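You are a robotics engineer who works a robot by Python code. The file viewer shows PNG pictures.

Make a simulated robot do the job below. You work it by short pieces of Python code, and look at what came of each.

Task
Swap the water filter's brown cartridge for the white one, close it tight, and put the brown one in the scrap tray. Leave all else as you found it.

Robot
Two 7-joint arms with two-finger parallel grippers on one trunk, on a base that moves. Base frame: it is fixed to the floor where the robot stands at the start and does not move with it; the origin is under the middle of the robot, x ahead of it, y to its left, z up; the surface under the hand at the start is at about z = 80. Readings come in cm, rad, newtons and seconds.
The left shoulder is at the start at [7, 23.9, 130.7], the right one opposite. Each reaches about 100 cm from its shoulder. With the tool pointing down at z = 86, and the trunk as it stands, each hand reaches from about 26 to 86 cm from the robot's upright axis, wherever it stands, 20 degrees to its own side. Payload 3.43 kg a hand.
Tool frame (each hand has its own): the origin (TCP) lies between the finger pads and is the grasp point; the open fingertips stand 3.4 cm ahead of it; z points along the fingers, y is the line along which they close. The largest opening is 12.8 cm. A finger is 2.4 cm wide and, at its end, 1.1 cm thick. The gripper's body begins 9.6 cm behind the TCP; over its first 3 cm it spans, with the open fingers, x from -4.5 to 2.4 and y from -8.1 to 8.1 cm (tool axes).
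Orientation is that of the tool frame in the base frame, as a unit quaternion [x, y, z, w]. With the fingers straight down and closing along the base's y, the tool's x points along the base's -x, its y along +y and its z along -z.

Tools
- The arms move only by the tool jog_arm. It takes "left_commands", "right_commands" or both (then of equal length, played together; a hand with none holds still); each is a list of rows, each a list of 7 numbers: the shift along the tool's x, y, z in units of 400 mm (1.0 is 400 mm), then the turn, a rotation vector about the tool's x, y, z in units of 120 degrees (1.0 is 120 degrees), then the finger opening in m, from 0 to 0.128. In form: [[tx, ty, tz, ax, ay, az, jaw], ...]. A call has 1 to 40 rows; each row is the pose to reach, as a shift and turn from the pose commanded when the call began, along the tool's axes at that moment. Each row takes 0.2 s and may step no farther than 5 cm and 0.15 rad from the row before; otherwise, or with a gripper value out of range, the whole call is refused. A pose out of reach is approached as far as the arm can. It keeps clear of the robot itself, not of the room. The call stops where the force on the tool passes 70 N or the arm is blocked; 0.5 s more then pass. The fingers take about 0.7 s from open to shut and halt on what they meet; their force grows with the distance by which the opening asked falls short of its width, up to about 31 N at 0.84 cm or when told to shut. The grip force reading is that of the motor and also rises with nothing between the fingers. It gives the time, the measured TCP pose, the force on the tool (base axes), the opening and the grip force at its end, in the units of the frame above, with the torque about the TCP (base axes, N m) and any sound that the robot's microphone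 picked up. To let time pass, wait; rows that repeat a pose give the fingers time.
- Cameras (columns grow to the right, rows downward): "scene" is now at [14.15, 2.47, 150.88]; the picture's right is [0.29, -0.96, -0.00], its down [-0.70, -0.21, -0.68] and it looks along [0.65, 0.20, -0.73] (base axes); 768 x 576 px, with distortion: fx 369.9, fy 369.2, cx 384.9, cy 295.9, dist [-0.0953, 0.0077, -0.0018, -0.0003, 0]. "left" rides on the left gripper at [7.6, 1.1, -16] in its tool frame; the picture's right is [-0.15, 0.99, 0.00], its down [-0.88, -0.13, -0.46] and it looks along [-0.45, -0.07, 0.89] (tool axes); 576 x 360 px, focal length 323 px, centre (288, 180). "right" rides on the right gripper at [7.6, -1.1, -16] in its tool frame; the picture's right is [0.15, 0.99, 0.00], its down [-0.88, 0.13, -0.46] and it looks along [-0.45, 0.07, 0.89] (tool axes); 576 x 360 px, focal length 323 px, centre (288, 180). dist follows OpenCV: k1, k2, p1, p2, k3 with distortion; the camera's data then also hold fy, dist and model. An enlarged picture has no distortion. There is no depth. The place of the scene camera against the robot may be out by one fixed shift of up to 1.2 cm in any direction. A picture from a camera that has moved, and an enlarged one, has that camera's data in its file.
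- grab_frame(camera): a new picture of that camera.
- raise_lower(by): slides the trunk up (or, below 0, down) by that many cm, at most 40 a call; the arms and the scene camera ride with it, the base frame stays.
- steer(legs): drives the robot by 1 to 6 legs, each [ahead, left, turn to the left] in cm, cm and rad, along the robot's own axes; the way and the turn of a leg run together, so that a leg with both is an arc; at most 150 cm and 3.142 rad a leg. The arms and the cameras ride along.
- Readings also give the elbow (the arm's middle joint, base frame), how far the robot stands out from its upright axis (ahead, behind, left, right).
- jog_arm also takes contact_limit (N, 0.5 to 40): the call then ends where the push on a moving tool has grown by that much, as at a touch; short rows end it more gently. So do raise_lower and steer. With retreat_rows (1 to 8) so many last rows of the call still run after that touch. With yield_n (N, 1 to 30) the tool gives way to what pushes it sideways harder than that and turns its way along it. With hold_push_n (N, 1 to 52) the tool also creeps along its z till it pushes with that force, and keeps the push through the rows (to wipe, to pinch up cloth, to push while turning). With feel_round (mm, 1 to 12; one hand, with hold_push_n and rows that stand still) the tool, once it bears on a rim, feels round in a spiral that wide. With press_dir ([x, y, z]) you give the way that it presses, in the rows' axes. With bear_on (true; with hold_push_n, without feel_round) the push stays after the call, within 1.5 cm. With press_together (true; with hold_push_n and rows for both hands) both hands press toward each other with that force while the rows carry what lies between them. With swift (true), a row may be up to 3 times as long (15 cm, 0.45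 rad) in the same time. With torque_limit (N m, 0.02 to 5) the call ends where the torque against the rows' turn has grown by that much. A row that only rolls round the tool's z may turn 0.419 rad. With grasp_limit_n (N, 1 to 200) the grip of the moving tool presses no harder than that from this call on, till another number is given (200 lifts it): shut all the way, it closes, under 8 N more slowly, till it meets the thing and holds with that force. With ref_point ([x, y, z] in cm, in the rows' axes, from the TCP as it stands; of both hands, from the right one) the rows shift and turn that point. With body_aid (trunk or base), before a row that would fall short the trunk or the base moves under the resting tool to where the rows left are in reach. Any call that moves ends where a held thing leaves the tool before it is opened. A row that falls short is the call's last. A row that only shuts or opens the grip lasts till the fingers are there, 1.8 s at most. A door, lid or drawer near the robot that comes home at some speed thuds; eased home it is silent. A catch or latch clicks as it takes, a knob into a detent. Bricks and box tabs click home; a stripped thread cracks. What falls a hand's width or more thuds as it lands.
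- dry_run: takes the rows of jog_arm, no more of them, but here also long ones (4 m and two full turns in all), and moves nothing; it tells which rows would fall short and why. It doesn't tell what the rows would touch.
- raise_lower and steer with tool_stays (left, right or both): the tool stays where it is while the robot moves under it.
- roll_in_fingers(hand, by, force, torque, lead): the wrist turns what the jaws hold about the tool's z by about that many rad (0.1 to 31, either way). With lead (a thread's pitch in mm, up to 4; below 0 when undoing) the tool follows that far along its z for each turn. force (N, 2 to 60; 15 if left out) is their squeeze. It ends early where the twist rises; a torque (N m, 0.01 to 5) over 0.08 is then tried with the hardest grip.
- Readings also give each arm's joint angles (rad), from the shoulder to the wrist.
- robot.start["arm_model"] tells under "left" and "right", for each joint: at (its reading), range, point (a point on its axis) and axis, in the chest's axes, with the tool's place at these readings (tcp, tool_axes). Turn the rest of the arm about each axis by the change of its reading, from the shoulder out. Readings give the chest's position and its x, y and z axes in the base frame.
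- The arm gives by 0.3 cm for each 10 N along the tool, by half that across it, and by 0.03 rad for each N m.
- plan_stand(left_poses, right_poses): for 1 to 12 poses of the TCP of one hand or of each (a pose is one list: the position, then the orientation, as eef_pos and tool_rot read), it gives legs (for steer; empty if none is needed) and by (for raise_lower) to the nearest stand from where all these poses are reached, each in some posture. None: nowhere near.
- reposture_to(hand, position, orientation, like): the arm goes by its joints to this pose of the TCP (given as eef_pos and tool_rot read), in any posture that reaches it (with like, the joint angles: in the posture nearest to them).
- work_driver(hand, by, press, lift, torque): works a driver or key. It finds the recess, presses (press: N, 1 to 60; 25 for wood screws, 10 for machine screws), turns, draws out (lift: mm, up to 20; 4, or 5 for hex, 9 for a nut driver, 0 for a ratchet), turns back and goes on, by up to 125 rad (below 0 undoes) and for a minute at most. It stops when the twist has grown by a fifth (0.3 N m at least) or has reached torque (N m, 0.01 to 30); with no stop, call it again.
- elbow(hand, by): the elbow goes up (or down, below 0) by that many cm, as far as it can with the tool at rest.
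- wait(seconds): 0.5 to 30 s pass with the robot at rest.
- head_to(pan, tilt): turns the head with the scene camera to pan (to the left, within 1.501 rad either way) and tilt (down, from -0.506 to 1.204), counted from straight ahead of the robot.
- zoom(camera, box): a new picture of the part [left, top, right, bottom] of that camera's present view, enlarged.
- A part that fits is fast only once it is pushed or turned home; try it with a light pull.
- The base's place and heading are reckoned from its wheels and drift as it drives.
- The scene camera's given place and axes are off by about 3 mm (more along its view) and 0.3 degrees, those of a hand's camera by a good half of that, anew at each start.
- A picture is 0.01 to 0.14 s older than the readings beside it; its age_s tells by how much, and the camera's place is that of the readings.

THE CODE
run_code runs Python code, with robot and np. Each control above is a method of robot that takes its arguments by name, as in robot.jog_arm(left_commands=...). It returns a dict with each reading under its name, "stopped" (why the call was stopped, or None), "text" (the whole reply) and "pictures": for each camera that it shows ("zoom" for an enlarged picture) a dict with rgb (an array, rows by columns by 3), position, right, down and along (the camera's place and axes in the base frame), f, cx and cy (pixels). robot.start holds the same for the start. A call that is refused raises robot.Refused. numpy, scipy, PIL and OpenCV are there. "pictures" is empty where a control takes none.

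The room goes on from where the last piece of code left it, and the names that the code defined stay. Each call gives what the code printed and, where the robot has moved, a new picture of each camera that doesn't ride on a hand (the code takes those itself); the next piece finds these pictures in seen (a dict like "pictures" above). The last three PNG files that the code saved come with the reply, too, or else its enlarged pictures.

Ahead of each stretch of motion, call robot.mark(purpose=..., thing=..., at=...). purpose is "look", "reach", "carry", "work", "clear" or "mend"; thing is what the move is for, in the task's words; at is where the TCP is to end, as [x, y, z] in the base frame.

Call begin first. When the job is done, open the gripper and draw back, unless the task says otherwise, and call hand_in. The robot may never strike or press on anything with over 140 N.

Request:
begin()

```text
The code runs in /workdir/runs/start0.
clock: 0.0
left_eef_pos: [64.08, 33.2, 111.71]
left_tool_rot: [0.001, 1.0, 0.0, 0.001]
left_force: [0.6, -0.1, -0.8]
left_moment: [0.02, 0.01, 0.03]
left_grip_width: 12.8
left_grasp_force: 0.1
left_joint angles: [2.129, -0.363, 2.337, 1.635, 1.016, 1.061, 2.218]
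left_elbow: [42.82, 10.97, 150.47]
right_eef_pos: [60.16, -22.29, 121.78]
right_tool_rot: [-0.001, 1.0, 0.0, 0.001]
right_force: [0.1, -1.0, 0.8]
right_moment: [0.0, 0.03, -0.01]
right_grip_width: 12.84
right_grasp_force: 0.1
right_joint angles: [1.543, 0.658, -1.108, 1.749, -1.513, 2.012, -2.044]
right_elbow: [42.77, -47.59, 131.28]
trunk travel left (down, up): [-78.7, 15.3]
robot x, y, heading: [0.2, -0.09, -0.0]
stands out: [69.9, 29.9, 41.4, 56.3]
chest position: [0.63, -0.02, 130.71]
chest axes: [[1.0, 0.0, -0.0046], [0.0, 1.0, 0.0008], [0.0046, -0.0008, 1.0]]
head pan, tilt: [0.298, 0.812]
at 0 s; pictures: scene
```

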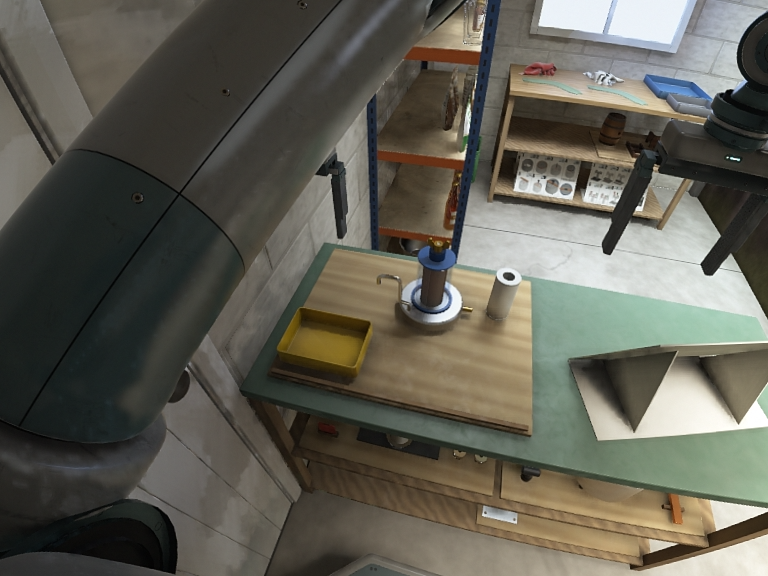

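```python
from PIL import Image
import json
print({k:(v if k not in('pictures',) else list(v)) for k,v in robot.start.items()})
r=robot.zoom(camera="scene",box=[370,225,530,345]); Image.fromarray(r['pictures']['zoom']['rgb']).save('z1.png'); z1=r['pictures']['zoom']
print({k:v for k,v in z1.items() if k!='rgb'}, z1['rgb'].shape)
r=robot.grab_frame(camera="left"); L0=r['pictures']['left']; Image.fromarray(L0['rgb']).save('l.png')
r=robot.grab_frame(camera="right"); R0=r['pictures']['right']; Image.fromarray(R0['rgb']).save('r.png')
print({k:v for k,v in L0.items() if k!='rgb'})
```

```text
{'stopped': None, 'text': 'clock: 0.0\nleft_eef_pos: [64.08, 33.2, 111.71]\nleft_tool_rot: [0.001, 1.0, 0.0, 0.001]\nleft_force: [0.6, -0.1, -0.8]\nleft_moment: [0.02, 0.01, 0.03]\nleft_grip_width: 12.8\nleft_grasp_force: 0.1\nleft_joint angles: [2.129, -0.363, 2.337, 1.635, 1.016, 1.061, 2.218]\nleft_elbow: [42.82, 10.97, 150.47]\nright_eef_pos: [60.16, -22.29, 121.78]\nright_tool_rot: [-0.001, 1.0, 0.0, 0.001]\nright_force: [0.1, -1.0, 0.8]\nright_moment: [0.0, 0.03, -0.01]\nright_grip_width: 12.84\nright_grasp_force: 0.1\nright_joint angles: [1.543, 0.658, -1.108, 1.749, -1.513, 2.012, -2.044]\nright_elbow: [42.77, -47.59, 131.28]\ntrunk travel left (down, up): [-78.7, 15.3]\nrobot x, y, heading: [0.2, -0.09, -0.0]\nstands out: [69.9, 29.9, 41.4, 56.3]\nchest position: [0.63, -0.02, 130.71]\nchest axes: [[1.0, 0.0, -0.0046], [0.0, 1.0, 0.0008], [0.0046, -0.0008, 1.0]]\nhead pan, tilt: [0.298, 0.812]', 'clock': 0.0, 'left_eef_pos': [64.08, 33.2, 111.71], 'left_tool_rot': [0.001, 1.0, 0.0, 0.001], 'left_force': [0.6, -0.1, -0.8], 'left_moment': [0.02, 0.01, 0.03], 'left_grip_width': 12.8, 'left_grasp_force': 0.1, 'left_joint angles': [2.129, -0.363, 2.337, 1.635, 1.016, 1.061, 2.218],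 'left_elbow': [42.82, 10.97, 150.47], 'right_eef_pos': [60.16, -22.29, 121.78], 'right_tool_rot': [-0.001, 1.0, 0.0, 0.001], 'right_force': [0.1, -1.0, 0.8], 'right_moment': [0.0, 0.03, -0.01], 'right_grip_width': 12.84, 'right_grasp_force': 0.1, 'right_joint angles': [1.543, 0.658, -1.108, 1.749, -1.513, 2.012, -2.044], 'right_elbow': [42.77, -47.59, 131.28], 'trunk travel left (down, up)': [-78.7, 15.3], 'robot x, y, heading': [0.2, -0.09, -0.0], 'stands out': [69.9, 29.9, 41.4, 56.3], 'chest position': [0.63, -0.02, 130.71], 'chest axes': [[1.0, 0.0, -0.0046], [0.0, 1.0, 0.0008], [0.0046, -0.0008, 1.0]], 'head pan, tilt': [0.298, 0.812], 'pictures': ['scene', 'right', 'left'], 'arm_model': {'left': {'at': [2.1293, -0.3625, 2.33752, 1.63607, 1.01561, 1.06081, 2.21849], 'range': [[-1.15192, 2.96706], [-0.40143, 2.56563], [-2.56563, 2.56563], [0.03491, 2.51327], [-2.86234, 2.86234], [-2.00713, 2.00713], [-3.00197, 3.00197]], 'point': [[6.39, 16.44, 0.05], [6.39, 24.05, 0.05], [16.55, 19.5, 6.47], [42.18, 11.07, 19.97], [50.62, 17.55, 16.31], [62.83, 33.45, 5.27], [62.89, 33.45, -0.23]], 'axis': [[0.0, -1.0, 0.0008], [-0.5339, 0.0007, 0.8455], [-0.7906, 0.3543, -0.4995], [-0.1765, 0.6492, 0.7398], [-0.5335, -0.6947, 0.4824], [-0.7959, 0.6053, -0.0086], [-0.0109, -0.0001, 0.9999]], 'slides': [False, False, False, False, False, False, False], 'tcp': [63.09, 33.45, -18.33], 'tool_axes': [[-0.9999, 0.0025, -0.0109], [0.0025, 1.0, 0.0001], [0.0109, 0.0001, -0.9999]]}, 'right': {'at': [1.54322, 0.65747, -1.10794, 1.74882, -1.5139, 2.01184, -2.04343], 'range': [[-1.15192, 2.96706], [-0.40143, 2.56563], [-2.56563, 2.56563], [0.03491, 2.51327], [-2.86234, 2.86234], [-2.00713, 2.00713], [-3.00197, 3.00197]], 'point': [[6.39, -16.22, 0.08], [6.39, -23.83, 0.09], [16.56, -31.69, -0.14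], [42.11, -47.7, 0.75], [49.37, -40.58, 5.57], [58.71, -22.14, 15.4], [58.76, -22.14, 9.9]], 'axis': [[0.0, -1.0, 0.0008], [-0.0229, -0.0008, -0.9997], [0.7913, -0.6111, -0.0176], [-0.2523, -0.3526, 0.9011], [0.408, 0.8056, 0.4295], [-0.8903, 0.4552, -0.0081], [0.0085, -0.0011, -1.0]], 'slides': [False, False, False, False, False, False, False], 'tcp': [58.91, -22.16, -8.2], 'tool_axes': [[-1.0, 0.0, -0.0085], [0.0, 1.0, -0.0011], [0.0085, -0.0011, -1.0]]}}}
{'position': array([ 14.15,   2.47, 150.88]), 'right': array([ 0.2933, -0.956 , -0.0022]), 'down': array([-0.697 , -0.2123, -0.6849]), 'along': array([ 0.6544,  0.2024, -0.7286]), 'f': 1741.2, 'cx': 71.3, 'cy': 339.9, 'age_s': 0.035} (576, 768, 3)
{'position': array([ 56.5,  34.3, 127.8]), 'right': array([0.1482, 0.989 , 0.0018]), 'down': array([ 0.8798, -0.1327,  0.4565]), 'along': array([ 0.4517, -0.0661, -0.8897]), 'f': 322.9, 'cx': 288.0, 'cy': 180.0, 'age_s': 0.051}
at 0 s; pictures: z1.png, l.png, r.png
```

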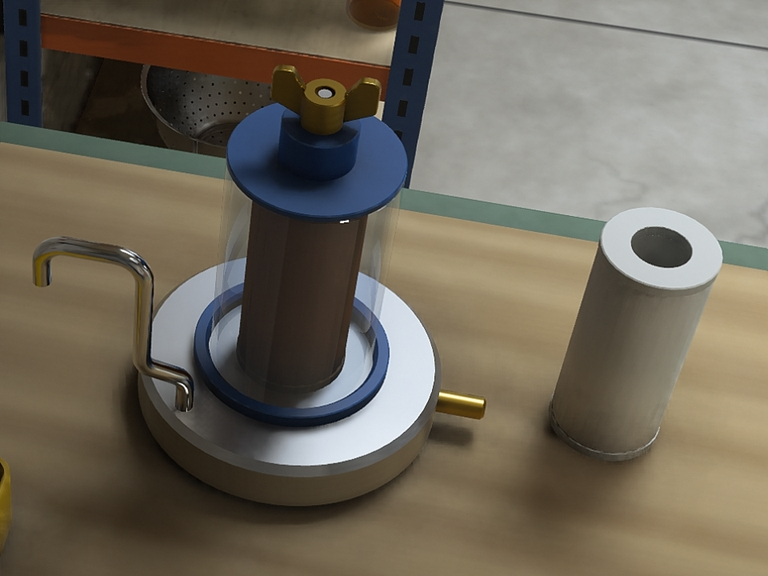

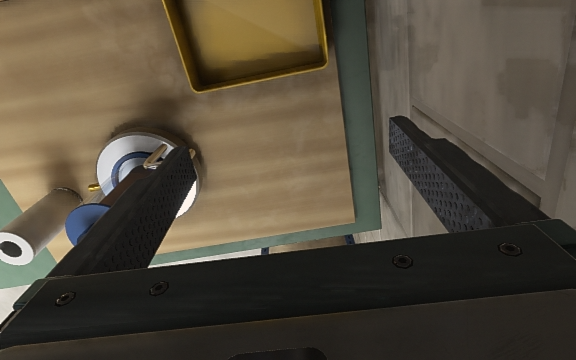

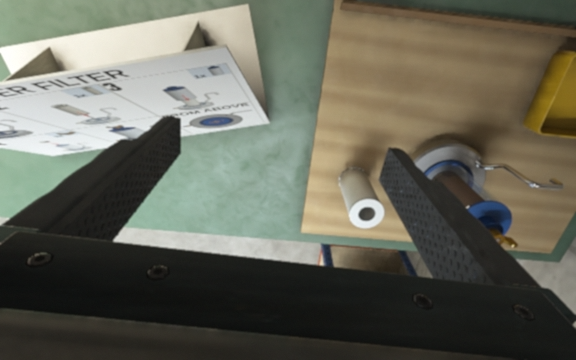

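```python
def zm(cam,box,name):
    r=robot.zoom(camera=cam,box=box); p=r['pictures']['zoom']; Image.fromarray(p['rgb']).save(name); return p
za=zm('right',[0,30,280,170],'a.png')
zb=zm('right',[130,40,280,140],'b.png')
zc=zm('scene',[405,228,470,288],'c.png')
print(za['rgb'].shape)
```

```text
(360, 576, 3)
at 0 s; pictures: a.png, b.png, c.png
```

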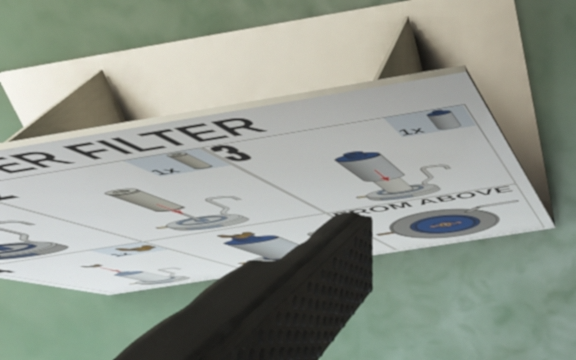

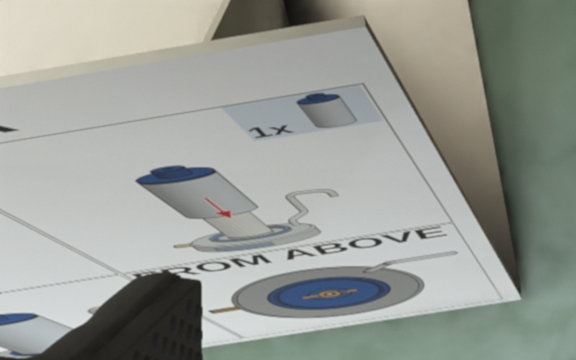

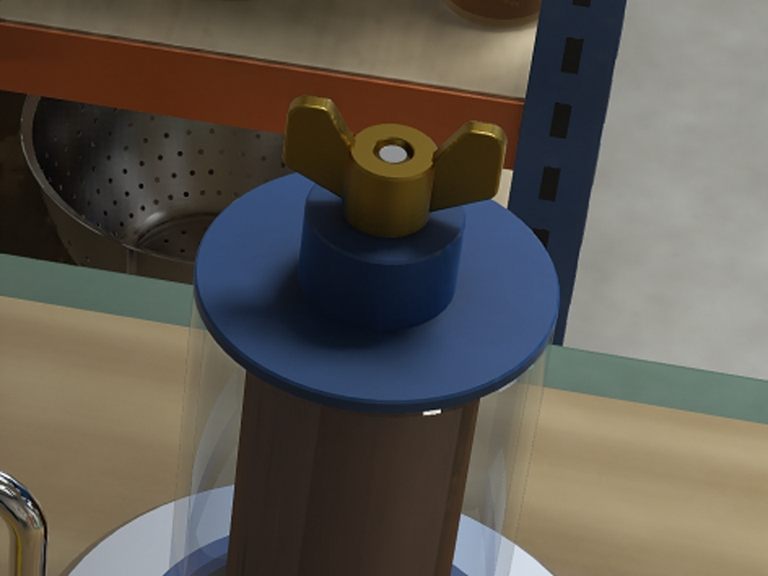

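```python
za=zm('right',[0,65,130,160],'a.png')
zb=zm('right',[330,120,576,270],'b.png')
zc=zm('left',[0,110,220,270],'c.png')
```

```text
at 0 s; pictures: a.png, b.png, c.png
```

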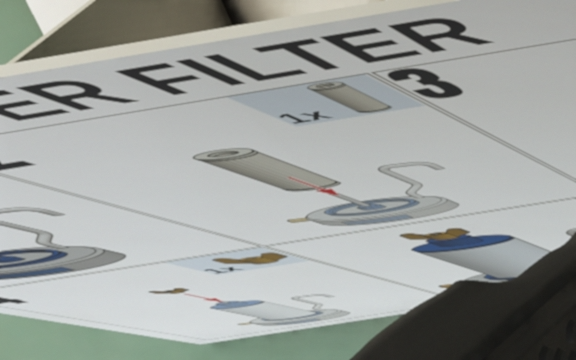

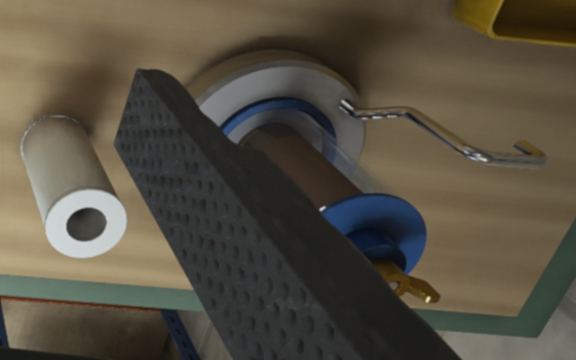

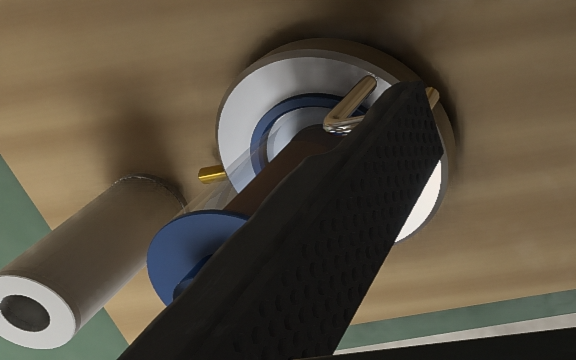

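```python
import cv2
from scipy.spatial.transform import Rotation as Rot
from scipy.optimize import least_squares
def ray(p,u,v):
    d=np.array(p['along'])+np.array(p['right'])*(u-p['cx'])/p['f']+np.array(p['down'])*(v-p['cy'])/p.get('fy',p['f'])
    return np.array(p['position'],float),d/np.linalg.norm(d)
def proj(p,X):
    X=np.atleast_2d(X)-np.array(p['position']); z=X@np.array(p['along'])
    return np.stack([p['cx']+p['f']*(X@np.array(p['right']))/z,p['cy']+p['f']*(X@np.array(p['down']))/z],1)
def tri(obs):
    A=np.zeros((3,3));b=np.zeros(3);R=[]
    for p,u,v in obs:
        o,d=ray(p,u,v);M=np.eye(3)-np.outer(d,d);A+=M;b+=M@o;R.append((o,M))
    X=np.linalg.solve(A,b); return X.round(2),[(M@(X-o)).round(2) for o,M in R]
def onz(p,u,v,z):
    o,d=ray(p,u,v); return o+d*(z-o[2])/d[2]
zR,zL=zb,zc
print(tri([(z1,661,248),(zR,86,223),(zL,24,313)]))
print(tri([(zR,86,223),(zL,24,313)]))
print('brass tip',tri([(z1,485,408),(zL,198,175)]))
print('spout base',tri([(z1,184,408),(zR,344,104),(zL,371,80)]))
print('spout tip',tri([(z1,41,284),(zR,519,145)]))
print('tray', )
zt=zm('scene',[262,290,392,390],'a.png')
zw=zm('scene',[470,260,540,325],'b.png')
zf=zm('scene',[370,230,490,335],'c.png')
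```

```text
(array([78.9 , -6.56, 93.73]), [array([-0.18,  0.02, -0.21]), array([-0.05,  0.04, -0.02]), array([ 0.24, -0.06,  0.23])])
(array([78.86, -6.56, 93.54]), [array([-0.16, -0.  , -0.1 ]), array([0.16, 0.  , 0.1 ])])
brass tip (array([75.98, -0.35, 83.43]), [array([-0.19,  0.12, -0.18]), array([ 0.19, -0.12,  0.18])])
spout base (array([70.95, 14.16, 84.1 ]), [array([-0.18,  0.03, -0.15]), array([-0.19,  0.07, -0.01]), array([ 0.37, -0.1 ,  0.17])])
spout tip (array([69.34, 21.  , 92.71]), [array([-0.05, -0.04, -0.06]), array([0.05, 0.04, 0.06])])
tray
at 0 s; pictures: a.png, b.png, c.png
```

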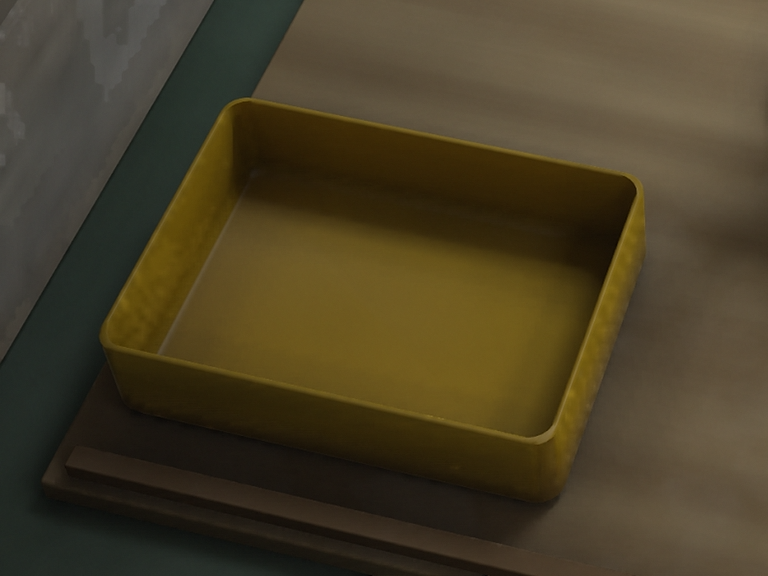

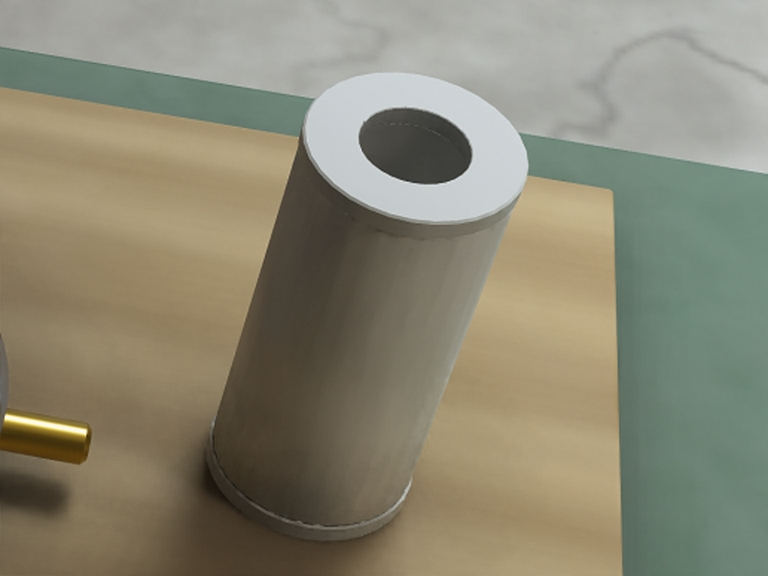

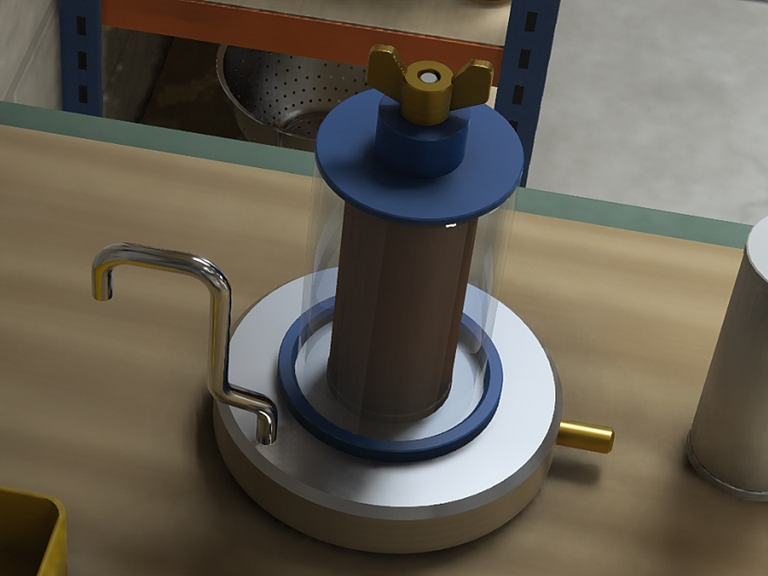

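```python
zn=zm('scene',[405,228,470,288],'c.png')
zR2=zm('right',[450,185,530,260],'a.png')
zL2=zm('left',[55,180,135,255],'b.png')
zR3=zm('right',[325,155,400,235],'c.png')
```

```text
at 0 s; pictures: a.png, b.png, c.png
```

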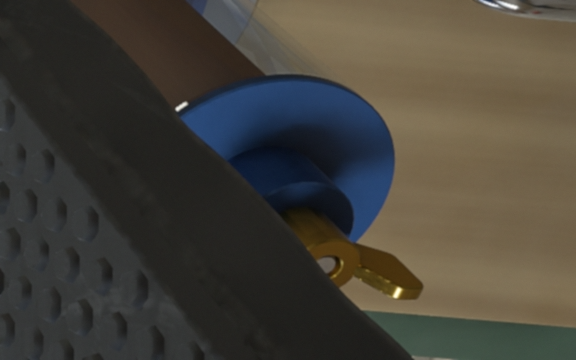

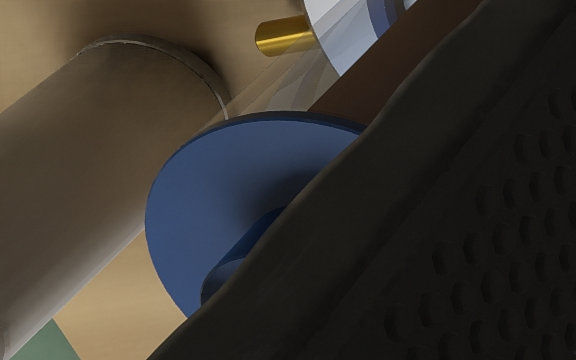

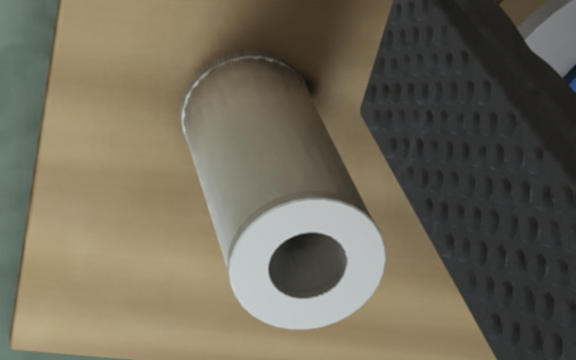

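```python
def shifted(p,s):
    q=dict(p); q['position']=np.array(p['position'])+s; return q
obs={
 'cap':[(zn,1,[(195,268),(560,295),(385,399),(290,175),(500,208),(250,358),(510,372)]),(zR2,0,[(394,160),(300,79),(183,120),(356,242),(370,107)]),(zL2,0,[(145,220),(270,120),(355,134),(186,316),(175,157)])],
 'basetop':[(zf,1,[(229,358),(555,398),(390,506),(300,279),(520,319),(290,476),(500,478)]),(zL,0,[(219,135),(310,57),(250,77),(237,190)]),],
 'wtop':[(zw,1,[(303,128),(528,168),(430,222),(400,72),(340,190),(490,101)]),(zR3,0,[(229,272),(385,255),(312,198),(300,329)]),(zL,0,[(75,325),(40,349),(15,277)])],
 'whole':[(zw,1,[(359,138),(473,153),(410,107),(423,184)]),(zR3,0,[(268,268),(347,262),(310,232),(305,298)]),(zL,0,[(49,318),(20,296),(30,331)])],
 'wbot':[(zw,1,[(206,455),(411,497),(325,541),(250,520),(385,527)]),(zR3,0,[(181,120),(248,54),(200,73),(300,72)]),(zL2,0,[(130,35),(200,58),(85,45)])],
 'nuttop':[(zn,1,[(351,148),(435,155),(394,123),(391,178)]),(zR2,0,[(358,262),(335,241),(340,286)])],
 'bosstop':[(zn,1,[(303,208),(465,222),(383,265)]),(zR2,0,[(353,215),(305,181),(268,196)])],
 'bossbot':[(zn,1,[(378,325),(299,262),(459,280)])],
 'basebot':[(zf,1,[(380,553),(260,510),(500,515)]),(zL,0,[(320,37),(270,48),(390,52)])],
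 'ringout':[(zf,1,[(278,362),(503,378),(390,452),(310,425),(470,432)]),(zL,0,[(251,140),(310,97)])],
 'ringin':[(zf,1,[(294,365),(488,378),(390,440)])],
}
names=['fx','fy','wx','wy','zcap','rcap','zbase','rbase','zw','rw','rh','zt','znut','rnut','zboss','rboss','rbb','zring','rro','rri','sx','sy','sz']
x0=[76,9,79,-6.5,97,4,84,7,93.7,2.9,1.4,81.5,101,1,99,1.8,7.5,84.5,5,4.3,0,0,0]
def circ(P):
    F=(P['fx'],P['fy']);W=(P['wx'],P['wy'])
    return {'cap':(F,P['zcap'],P['rcap']),'basetop':(F,P['zbase'],P['rbase']),'wtop':(W,P['zw'],P['rw']),'whole':(W,P['zw'],P['rh']),'wbot':(W,P['zt'],P['rw']),'nuttop':(F,P['znut'],P['rnut']),'bosstop':(F,P['zboss'],P['rboss']),'bossbot':(F,P['zcap'],P['rboss']),'basebot':(F,P['zt'],P['rbb']),'ringout':(F,P['zring'],P['rro']),'ringin':(F,P['zring'],P['rri'])}
def res(x):
    P=dict(zip(names,x));C=circ(P);s=x[-3:];out=[]
    for k,l in obs.items():
        c,z,r=C[k]
        for p,sc,pts in l:
            q=shifted(p,s*sc)
            for u,v in pts: out.append((np.linalg.norm(onz(q,u,v,z)[:2]-c)-r)/0.1)
    return np.r_[out,s/0.7]
sol=least_squares(res,x0); P=dict(zip(names,sol.x.round(2))); print(P); print(sol.fun.round(1))
S=sol.x[-3:]
for nm,(u,v) in dict(l=(296,100),l2=(326,100),r=(503,130),r2=(472,125)).items():
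    print(nm,[onz(shifted(zn,S),u,v,z).round(2) for z in (P['znut']+.5,P['znut']+1,P['znut']+1.5)])
print(tri([(shifted(zn,S),296,101),(zR2,412,295)]))
print('tray',tri([(shifted(zt,S),636,178),(L0,195,91)]),tri([(shifted(zt,S),236,99),(L0,326,66)]))
```

```text
{'fx': np.float64(75.89), 'fy': np.float64(9.9), 'wx': np.float64(78.96), 'wy': np.float64(-6.49), 'zcap': np.float64(97.64), 'rcap': np.float64(4.1), 'zbase': np.float64(84.04), 'rbase': np.float64(7.42), 'zw': np.float64(93.52), 'rw': np.float64(2.82), 'rh': np.float64(1.4), 'zt': np.float64(81.08), 'znut': np.float64(101.41), 'rnut': np.float64(0.91), 'zboss': np.float64(99.63), 'rboss': np.float64(1.75), 'rbb': np.float64(7.8), 'zring': np.float64(84.79), 'rro': np.float64(5.08), 'rri': np.float64(4.35), 'sx': np.float64(-0.42), 'sy': np.float64(0.14), 'sz': np.float64(-0.22)}
[ 0.4  1.  -0.2 -0.  -0.6  0.   0.8 -1.3 -1.3 -1.2  0.7 -2.2  0.6  1.8
  1.4 -1.   1.1 -1.4  0.4  0.3 -0.5  0.2  0.5 -1.2  0.9  0.7 -0.1  0.2
 -0.1 -0.1 -0.4 -0.2 -0.3  0.5  0.5 -0.8 -2.4  2.3 -0.9 -3.4  1.5 -0.
  0.5  0.6  0.1  0.7  0.1 -2.3  2.7 -0.9  1.8 -3.1  0.4  1.2  0.9  1.6
  0.9  0.9 -4.  -2.  -1.5  1.5  1.2  2.6  0.1  0.3  0.3  1.  -1.3 -1.2
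  0.8  0.8  0.7  1.1 -1.2 -0.9 -1.4 -1.4  0.6  1.7 -1.   1.  -5.   0.7
  3.4  0.9 -0.5 -0.4 -0.1  0.8 -0.6  0.8  0.1 -0.5  0.2  0.2 -0.6  0.2
 -0.3]
l [array([ 76.35,  12.23, 101.91]), array([ 75.71,  12.13, 102.41]), array([ 75.06,  12.04, 102.91])]
l2 [array([ 76.54,  11.59, 101.91]), array([ 75.9 ,  11.5 , 102.41]), array([ 75.25,  11.41, 102.91])]
r [array([ 76.63,   7.63, 101.91]), array([ 75.99,   7.57, 102.41]), array([ 75.34,   7.52, 102.91])]
r2 [array([ 76.61,   8.31, 101.91]), array([ 75.96,   8.26, 102.41]), array([ 75.32,   8.2 , 102.91])]
(array([ 76.28,  12.22, 101.95]), [array([0.01, 0.01, 0.01]), array([-0.01, -0.01, -0.01])])
tray (array([63.36, 21.35, 85.93]), [array([ 0.01, -0.01,  0.  ]), array([-0.01,  0.01, -0.  ])]) (array([62.68, 38.36, 85.91]), [array([ 0.14, -0.18,  0.  ]), array([-0.14,  0.18, -0.  ])])
at 0 s; pictures: none, as the robot has not moved
```

```python
sc=robot.start['pictures']['scene']; print({k:v for k,v in sc.items() if k!='rgb'})
def und(p,u,v):
    K=np.array([[p['f'],0,p['cx']],[0,p['fy'],p['cy']],[0,0,1]])
    return cv2.undistortPoints(np.array([[[u,v]]],float),K,np.array(p['dist'],float),P=K)[0,0]
def sz(u,v,z,p=None):
    p=p or sc; return onz(shifted(p,S),*und(p,u,v),z).round(1)
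print('bench',sz(243,391,79.5),sz(500,457,79.5),sz(760,502,79.5),sz(325,243,79.5))
print('board',sz(270,372,81.1),sz(532,434,81.1),sz(531,281,81.1),sz(335,250,81.1))
print('wall',sz(298,495,0),sz(265,570,0),'leg',sz(305,492,0),sz(636,568,0))
print('base front',[sz(370,556,z) for z in (15,25,35,45)])
print('tray',[onz(shifted(zt,S),u,v,85.9).round(1) for u,v in[(236,97),(643,177),(548,445),(98,342)]])
print('card top',[ (sz(585,357,z),sz(640,348,z)) for z in (80,100,105)])
q=[0,1,0,0]
r=robot.plan_stand(left_poses=[[75.9,9.9,101]+q,[75.9,9.9,122]+q,[79,-6.5,92]+q,[79,-6.5,115]+q,[56,29,92]+q],right_poses=[[75.9,9.9,103.5]+q,[75.9,9.9,110]+q]); print(r['text'])
```

```text
{'position': array([ 14.15,   2.47, 150.88]), 'right': array([ 0.2933, -0.956 , -0.0022]), 'down': array([-0.697 , -0.2123, -0.6849]), 'along': array([ 0.6544,  0.2024, -0.7286]), 'f': 369.9, 'cx': 384.9, 'cy': 295.9, 'fy': 369.2, 'dist': array([-0.0953,  0.0077, -0.0018, -0.0003,  0.    ]), 'model': 'radial', 'age_s': 0.035}
bench [41.6 43.4 79.5] [ 43.5 -11.1  79.5] [ 46.3 -62.6  79.5] [93.6 46.5 79.5]
board [46.9 39.3 81.1] [ 49.1 -16.4  81.1] [ 93.1 -14.5  81.1] [89.6 41.4 81.1]
wall [39.8 45.5  0. ] [13.  45.8  0. ] leg [41.7 43.4 -0. ] [ 48.2 -79.2   0. ]
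base front [array([27.1, 11.9, 15. ]), array([26.2, 11.2, 25. ]), array([25.2, 10.5, 35. ]), array([24.2,  9.8, 45. ])]
tray [array([62.6, 38.6, 85.9]), array([63.5, 21.1, 85.9]), array([50.7, 20.5, 85.9]), array([50. , 38.1, 85.9])]
card top [(array([ 72. , -28.1,  80. ]), array([ 78.5, -41.9,  80. ])), (array([ 55.5, -19.4, 100. ]), array([ 60.2, -29.3, 100. ])), (array([ 51.4, -17.3, 105. ]), array([ 55.6, -26.1, 105. ]))]
legs: [[7.5, 0.0, 0.0]]
by: 0.0
at 0 s; pictures: scene
```

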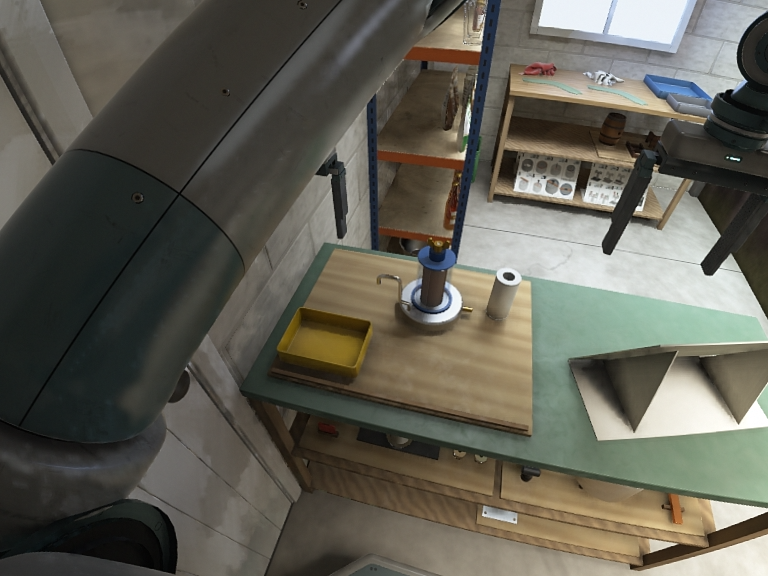

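```python
robot.mark(purpose="reach",thing="wing nut of the water filter",at=[69.2,-22.3,121.8])
r=robot.steer(legs=[[9,0,0]]); print(r['text']); last=r
zn_b=None
Lb=robot.grab_frame(camera='left')['pictures']['left']; Image.fromarray(Lb['rgb']).save('l.png')
Rb=robot.grab_frame(camera='right')['pictures']['right']; Image.fromarray(Rb['rgb']).save('r.png')
```

```text
clock: 3.2
left_eef_pos: [73.18, 33.18, 111.85]
left_tool_rot: [0.002, 1.0, 0.0, 0.001]
left_force: [0.6, 0.4, 0.1]
left_moment: [-0.01, -0.02, -0.01]
left_grip_width: 12.8
left_grasp_force: 0.1
left_joint angles: [2.225, -0.258, 2.529, 1.637, 0.819, 0.925, 2.344]
left_elbow: [50.73, 14.95, 154.11]
right_eef_pos: [68.99, -22.4, 122.09]
right_tool_rot: [0.0, 1.0, 0.001, 0.001]
right_force: [0.2, -0.3, -0.3]
right_moment: [-0.01, -0.02, 0.02]
right_grip_width: 12.84
right_grasp_force: 0.1
right_joint angles: [1.543, 0.658, -1.107, 1.749, -1.513, 2.012, -2.044]
right_elbow: [51.53, -47.87, 131.06]
trunk travel left (down, up): [-78.7, 15.3]
robot x, y, heading: [8.95, 0.1, -0.009]
stands out: [70.0, 29.9, 41.4, 56.4]
chest position: [9.52, -0.15, 130.72]
chest axes: [[1.0, -0.0014, -0.0038], [0.0014, 1.0, 0.0008], [0.0038, -0.0008, 1.0]]
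head pan, tilt: [0.298, 0.812]
at 3 s; pictures: scene, l.png, r.png
```

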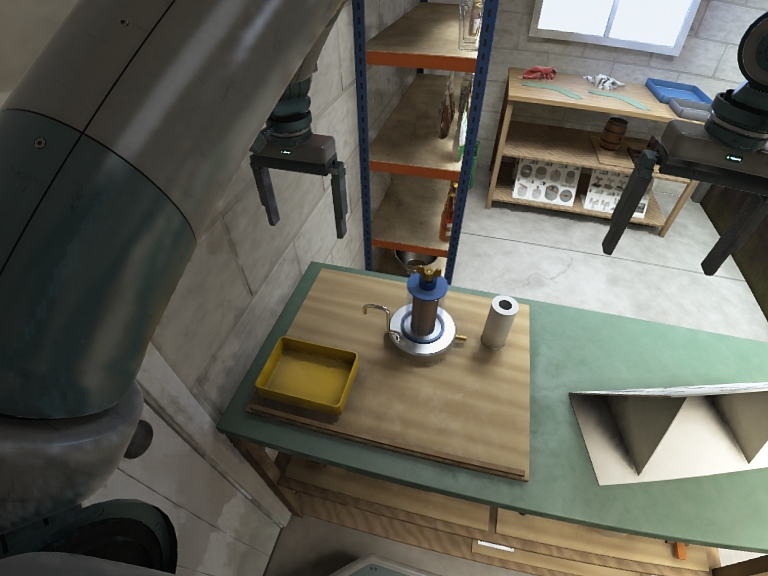

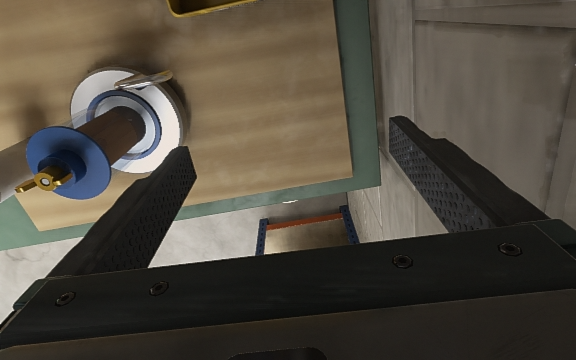

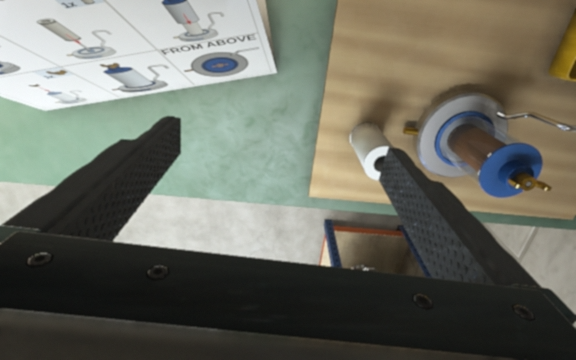

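```python
nL=zm('left',[0,150,96,210],'a.png')
nR=zm('right',[475,145,571,205],'b.png')
nS=zm('scene',[396,256,460,304],'c.png')
cardz=zm('right',[0,0,280,120],'card.jpg')
```

```text
at 3 s; pictures: a.png, b.png, c.png
```

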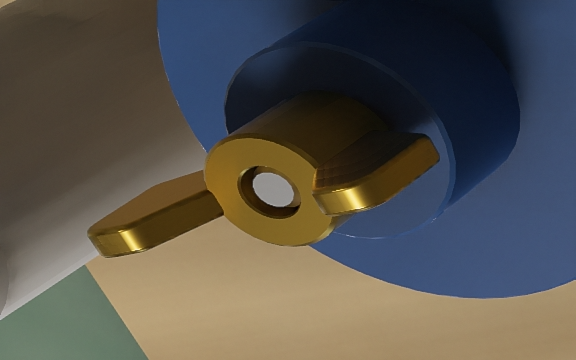

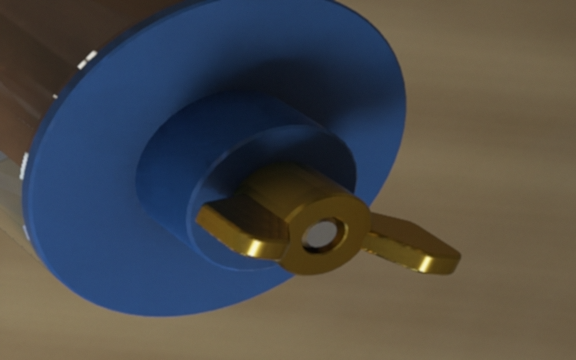

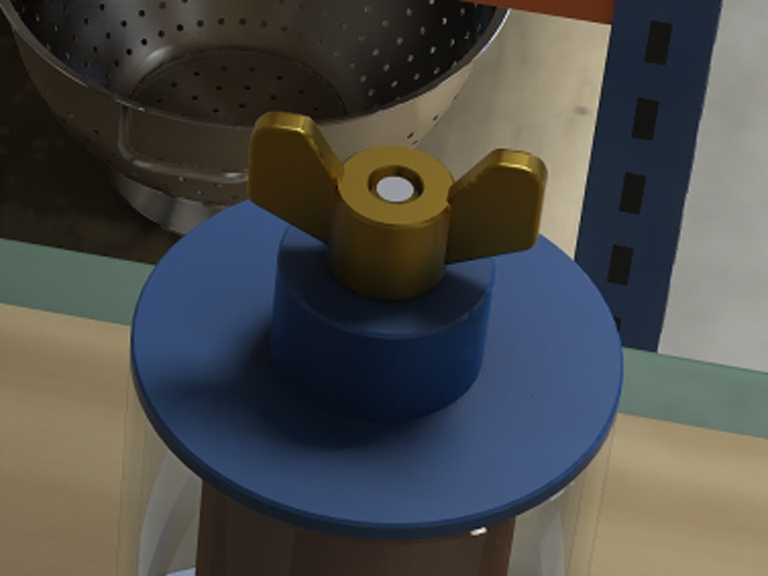

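View /workdir/runs/start0/card.jpg

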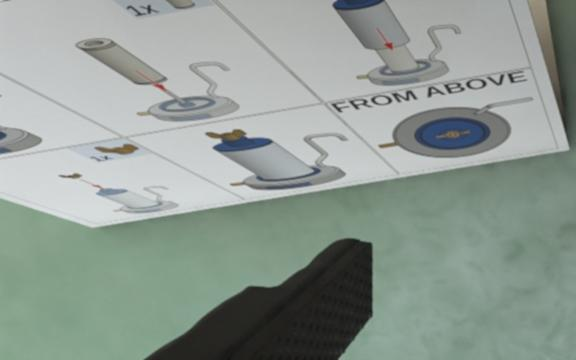

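```python
nSs=shifted(nS,S)
print('hub top',tri([(nL,269,192),(nR,324,235),(nSs,396,185)]),tri([(nL,269,192),(nR,324,235)]))
print('rod tip',tri([(nL,273,189),(nR,320,234),(nSs,394,189)]))
print('wing+y',tri([(nL,342,201),(nR,437,266),(nSs,282,120)]))
print('wing-y',tri([(nL,114,242),(nR,264,249),(nSs,516,158)]))
print('wing low outer -y',tri([(nR,201,212),(nSs,539,243)]),' +y',tri([(nL,433,150),(nSs,249,190)]))

AM=robot.start['arm_model']
def Rdown(yaw):  # yaw: rotation about tool z (down) from nominal
    return Rot.from_quat([0,1,0,0])*Rot.from_rotvec([0,0,yaw])
cmd={}
def sync(h,r=None):
    r=r or last
    cmd[h]=(np.array(r[h+'_eef_pos'],float),Rot.from_quat(r[h+'_tool_rot']))
sync('left');sync('right')
def rows_for(h,poses):
    p0,R0=cmd[h];rows=[];prev=np.zeros(3)
    for p,R,j in poses:
        t=R0.inv().apply(np.array(p)-p0)/40
        rv=(R0.inv()*R).as_rotvec()
        n=np.linalg.norm(rv)
        if n>1e-6:
            c=[rv/n*(n+2*np.pi*k) for k in(-1,0,1)]; rv=min(c,key=lambda a:np.linalg.norm(a-prev))
        prev=rv
        rows.append([*map(float,t),*map(float,rv/np.radians(120)),float(j)/100])
    return rows
def fk(h,q,r=None):
    r=r or last; m=AM[h]; T=np.eye(4); pts=[]
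    for i in range(7):
        pts.append((T@np.r_[m['point'][i],1])[:3])
        R=Rot.from_rotvec(np.array(m['axis'][i])*(q[i]-m['at'][i])).as_matrix(); A=np.eye(4);A[:3,:3]=R;A[:3,3]=np.array(m['point'][i])-R@np.array(m['point'][i]);T=T@A
    C=np.array(r['chest axes']).T; c=np.array(r['chest position'])
    p=(T@np.r_[m['tcp'],1])[:3]; R=T[:3,:3]@np.array(m['tool_axes']).T
    return c+C@p,Rot.from_matrix(C@R),[c+C@x for x in pts]
def ik(h,p,R,q0,w=0.3):
    rg=np.array(AM[h]['range']); q0=np.clip(q0,rg[:,0]+1e-3,rg[:,1]-1e-3)
    def f(q):
        a,b,_=fk(h,q); return np.r_[a-p,30*(b*R.inv()).as_rotvec(),w*(q-q0)]
    s=least_squares(f,q0,bounds=(rg[:,0],rg[:,1])); return s.x,np.linalg.norm(s.fun[:6]),fk(h,s.x)[2][3]
print(fk('right',last['right_joint angles'])[0])
q=np.array(last['right_joint angles'])
for yaw in (0,1,2,3.14):
    q,e,el=ik('right',np.array([76,9.9,102.6]),Rdown(yaw),q); print(yaw,q.round(2),round(e,3),el.round(1))
```

```text
hub top (array([ 75.91,   9.94, 101.28]), [array([ 0.04, -0.02,  0.03]), array([-0.03, -0.02, -0.03]), array([-0.01,  0.04, -0.  ])]) (array([ 75.91,   9.97, 101.28]), [array([ 0.04, -0.  ,  0.01]), array([-0.04,  0.  , -0.01])])
rod tip (array([ 75.92,   9.95, 101.18]), [array([ 0.05, -0.01,  0.03]), array([-0.04, -0.01, -0.03]), array([-0.  ,  0.02, -0.  ])])
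wing+y (array([ 75.87,  11.85, 102.23]), [array([0.06, 0.01, 0.02]), array([-0.05,  0.02, -0.  ]), array([-0.01, -0.03, -0.01])])
wing-y (array([ 76.04,   8.05, 102.21]), [array([ 0.07, -0.02,  0.05]), array([-0.03,  0.01, -0.01]), array([-0.04,  0.01, -0.04])])
wing low outer -y (array([ 75.95,   7.49, 100.72]), [array([-0.05, -0.05, -0.06]), array([0.05, 0.05, 0.06])])  +y (array([ 75.79,  12.3 , 100.65]), [array([-0.01,  0.  , -0.01]), array([ 0.01, -0.  ,  0.01])])
[ 68.34932038 -22.40085696 122.29808424]
0 [ 1.39 -0.05 -1.36  1.08 -1.84  1.67 -2.04] 0.006 [ 57.9 -18.6 123.7]
1 [ 1.34 -0.06 -1.28  1.08 -1.92  1.73 -1.06] 0.005 [ 57.6 -18.2 122.1]
2 [ 1.29 -0.08 -1.17  1.08 -2.03  1.79 -0.09] 0.005 [ 57.  -17.4 120.2]
3.14 [ 1.21 -0.13 -1.    1.08 -2.2   1.89  0.99] 0.005 [ 56.  -16.  117.6]
at 3 s; pictures: none, as the robot has not moved
```

```python
YAW={'left':0.0,'right':0.0}; JAW={'left':12.8,'right':12.8}
def ease(n,a=0.25):
    t=np.linspace(0,1,2001); v=np.minimum(1,np.minimum(t,1-t)/a+0.08); s=np.cumsum(v); s=(s-s[0])/(s[-1]-s[0])
    return np.interp(np.arange(1,n+1)/n,t,s)
def curve(pts,rad=4):
    pts=[np.array(p,float) for p in pts]; out=[pts[0]]
    for a,b,c in zip(pts[:-2],pts[1:-1],pts[2:]):
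        la,lc=np.linalg.norm(a-b),np.linalg.norm(c-b); d=min(rad,la*0.5,lc*0.5)
        p=b+(a-b)/la*d; q=b+(c-b)/lc*d
        out+= [(1-t)**2*p+2*t*(1-t)*b+t*t*q for t in np.linspace(0,1,12)]
    out=np.array(out+[pts[-1]]); L=np.r_[0,np.cumsum(np.linalg.norm(np.diff(out,axis=0),axis=1))]
    return out,L
def plan(h,way,yaw=None,jaw=None,step=2.5,rstep=0.11,rad=4,n=None):
    yaw=YAW[h] if yaw is None else yaw; jaw=JAW[h] if jaw is None else jaw
    out,L=curve([cmd[h][0]]+list(way),rad)
    n=n or int(max(2,np.ceil(L[-1]/step),np.ceil(abs(yaw-YAW[h])/rstep)))
    return [(np.array([np.interp(s*L[-1],L,out[:,k]) for k in range(3)]),Rdown(YAW[h]+s*(yaw-YAW[h])),JAW[h]+s*(jaw-JAW[h])) for s in ease(n)],yaw,jaw
def show(h,r):
    print(f"t={r['clock']} stop={r['stopped']} pos={r[h+'_eef_pos']} rot={r[h+'_tool_rot']} F={r[h+'_force']} M={r[h+'_moment']} w={r[h+'_grip_width']} g={r[h+'_grasp_force']} q={r[h+'_joint angles']} el={r[h+'_elbow']}")
    ex=[l for l in r['text'].split('\n') if not l.startswith(('clock','left_','right_','trunk','robot x','stands','chest','head'))]
    if ex: print('   ',ex)
def run(h,pl,quiet=False,**kw):
    global last
    poses,yaw,jaw=pl
    r=robot.jog_arm(**{h+'_commands':rows_for(h,poses)},**kw); last=r
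    JAW[h]=jaw
    if r['stopped'] or any(k in kw for k in('hold_push_n','yield_n')):
        sync(h,r); d=(Rdown(yaw).inv()*cmd[h][1]).as_rotvec()[2]; YAW[h]=yaw+d
    else: cmd[h]=(poses[-1][0],poses[-1][1]); YAW[h]=yaw
    if not quiet: show(h,r)
    return r
def dry(h,pl): print(robot.dry_run(**{h+'_commands':rows_for(h,pl[0])})['text'])
def grab(cam,name):
    p=robot.grab_frame(camera=cam)['pictures'][cam]; Image.fromarray(p['rgb']).save(name); return p
def zat(cam,X,wpx,name):
    p=robot.grab_frame(camera=cam)['pictures'][cam]
    u,v=proj(shifted(p,S) if cam=='scene' else p,X)[0]; H,W=p['rgb'].shape[:2]; hp=wpx*H/W
    l=int(np.clip(u-wpx/2,0,W-wpx)); t=int(np.clip(v-hp/2,0,H-hp))
    z=zm(cam,[l,t,l+wpx,int(t+hp)],name); return shifted(z,S) if cam=='scene' else z
F=np.array([75.92,9.95])
pl=plan('right',[[*F,112],[*F,107.5]],yaw=np.pi-0.045,jaw=6.6)
d=robot.dry_run(right_commands=rows_for('right',pl[0])); print(d['text'],len(pl[0]))
```

```text
every row is in reach 29
at 3 s; pictures: scene
```

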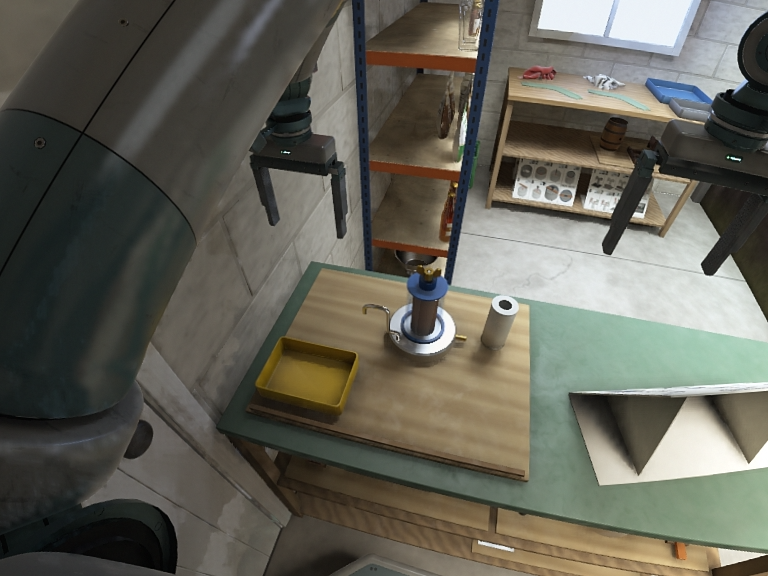

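```python
ct=tri([(R0,227,46),(shifted(sc,S),*und(sc,610,357))]); print(ct)
print(onz(R0,227,46,100),onz(R0,227,46,105))
cz=zm('scene',[560,350,768,506],'a.png')
```

```text
(array([ 57.85, -27.5 ,  97.53]), [array([ 1.14,  2.36, -0.26]), array([-1.14, -2.36,  0.26])])
[ 56.48022893 -29.50152012 100.        ] [ 55.95332545 -28.69777109 105.        ]
at 3 s; pictures: a.png
```

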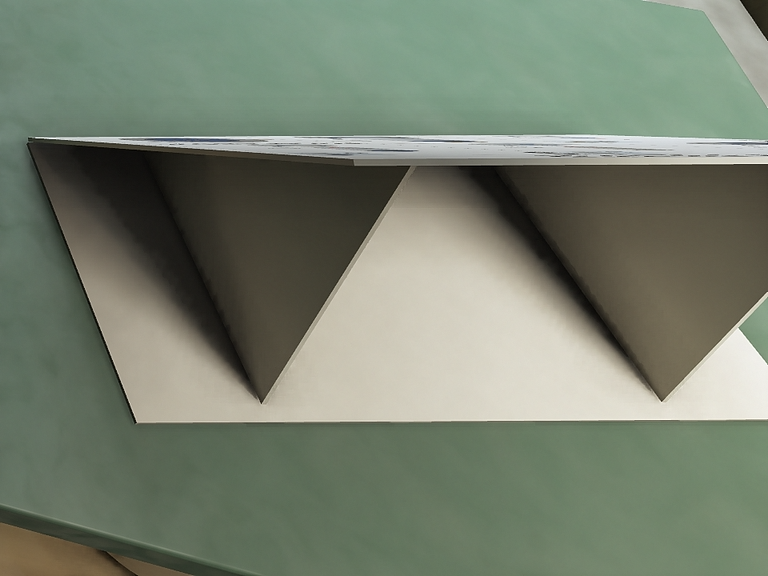

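```python
ct=tri([(R0,227,46),(shifted(cz,S),354,161)]); print(ct)
assert ct[0][2]<107
robot.mark(purpose="reach",thing="wing nut of the water filter",at=[75.92,9.95,102.7])
r=run('right',pl)
a=zat('right',[*F,101.3],110,'a.png'); b=zat('left',[*F,103],130,'b.png'); c=zat('scene',[*F,103],70,'c.png')
print(proj(a,[*F,101.28]),proj(b,[*F,101.28]),proj(c,[*F,101.28]))
```

```text
(array([ 55.73, -28.56, 106.4 ]), [array([-0.07, -0.09,  0.01]), array([ 0.07,  0.09, -0.01])])
t=10.1 stop=None pos=[75.81, 9.91, 107.19] rot=[1.0, 0.023, -0.002, 0.002] F=[-0.5, 0.3, -0.1] M=[0.01, 0.0, 0.01] w=6.72 g=0.1 q=[1.63, -0.031, -1.662, 1.126, -1.477, 1.515, 1.105] el=[58.56, -19.3, 133.15]
    ["right joints allow a turn about the tool's z of: [1.92, -4.014]"]
[[292.04706232 182.33853829]] [[188.64597186 141.81577764]] [[376.73832612 368.93900055]]
at 10 s; pictures: scene, a.png, b.png, c.png
```

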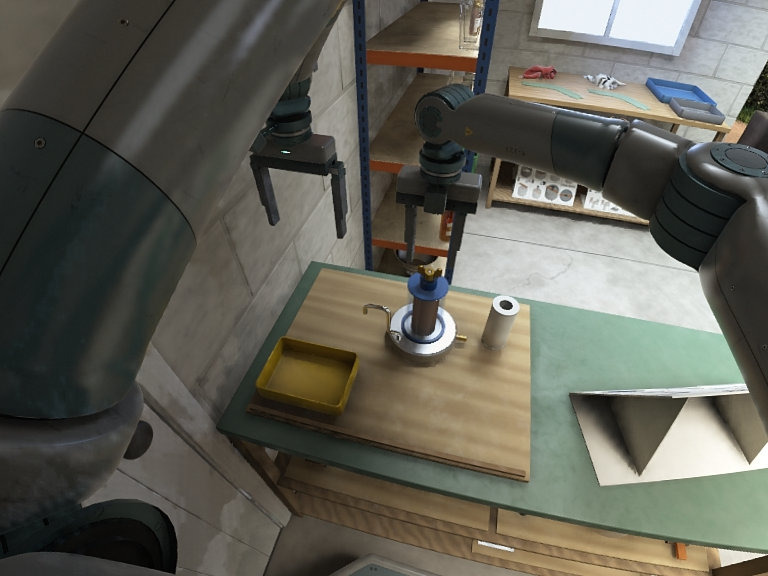

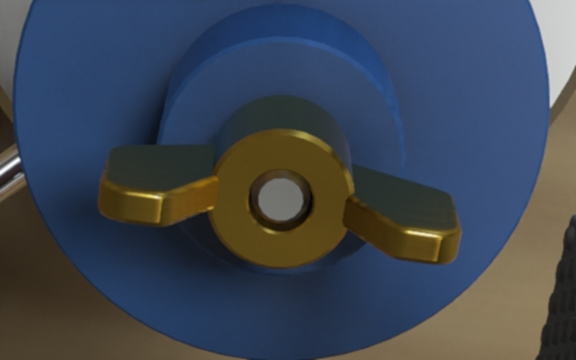

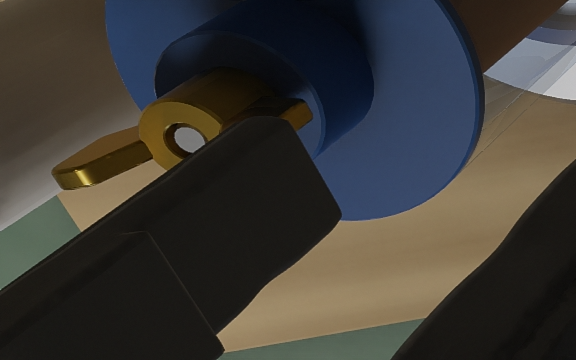

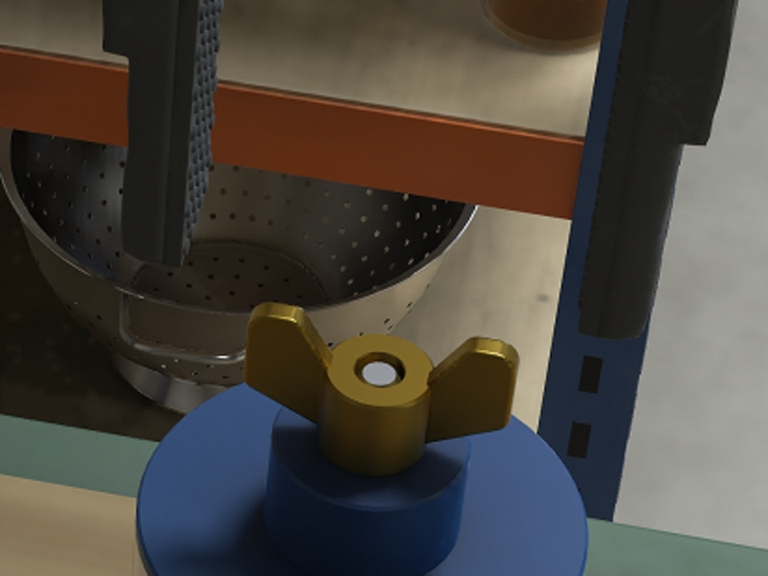

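```python
aR1=a
print(onz(a,281,199,101.28), onz(a,135,207,102.22),onz(a,428,248,102.22))
print(tri([(a,281,199),(b,181,139),(c,380,370)]))
f1=zm('right',[170,90,400,234],'a.png')
def tool2base(h,X,r=None):
    r=r or last; return np.array(r[h+'_eef_pos'])+Rot.from_quat(r[h+'_tool_rot']).apply(X)
def mark(p,pts,name,col=(255,0,0)):
    im=np.ascontiguousarray(p['rgb']).copy()
    for u,v in proj(p,np.array(pts)): cv2.circle(im,(int(round(u)),int(round(v))),1,col,-1)
    Image.fromarray(im).save(name)
w=last['right_grip_width']/2
tips=[tool2base('right',[x,y,z]) for y in(-w,w) for x in(-1.2,0,1.2) for z in (3.4,0)]
mark(f1,tips,'a.png'); print(proj(f1,np.array(tips)).round(0))
mark(b,tips,'b.png'); mark(c,tips,'c.png')
```

```text
[ 75.65383434  10.0517044  101.28      ] [ 75.51458886  11.9824446  102.22      ] [ 75.68597951   8.05653957 102.22      ]
(array([ 75.75,   9.97, 101.44]), [array([ 0.03, -0.09, -0.01]), array([-0.03, -0.01, -0.  ]), array([-0.01,  0.1 ,  0.01])])
[[164. 173.]
 [142. 233.]
 [167. 131.]
 [145. 185.]
 [171.  86.]
 [149. 134.]
 [413. 207.]
 [432. 271.]
 [423. 166.]
 [444. 225.]
 [433. 123.]
 [457. 177.]]
at 10 s; pictures: a.png, b.png, c.png
```

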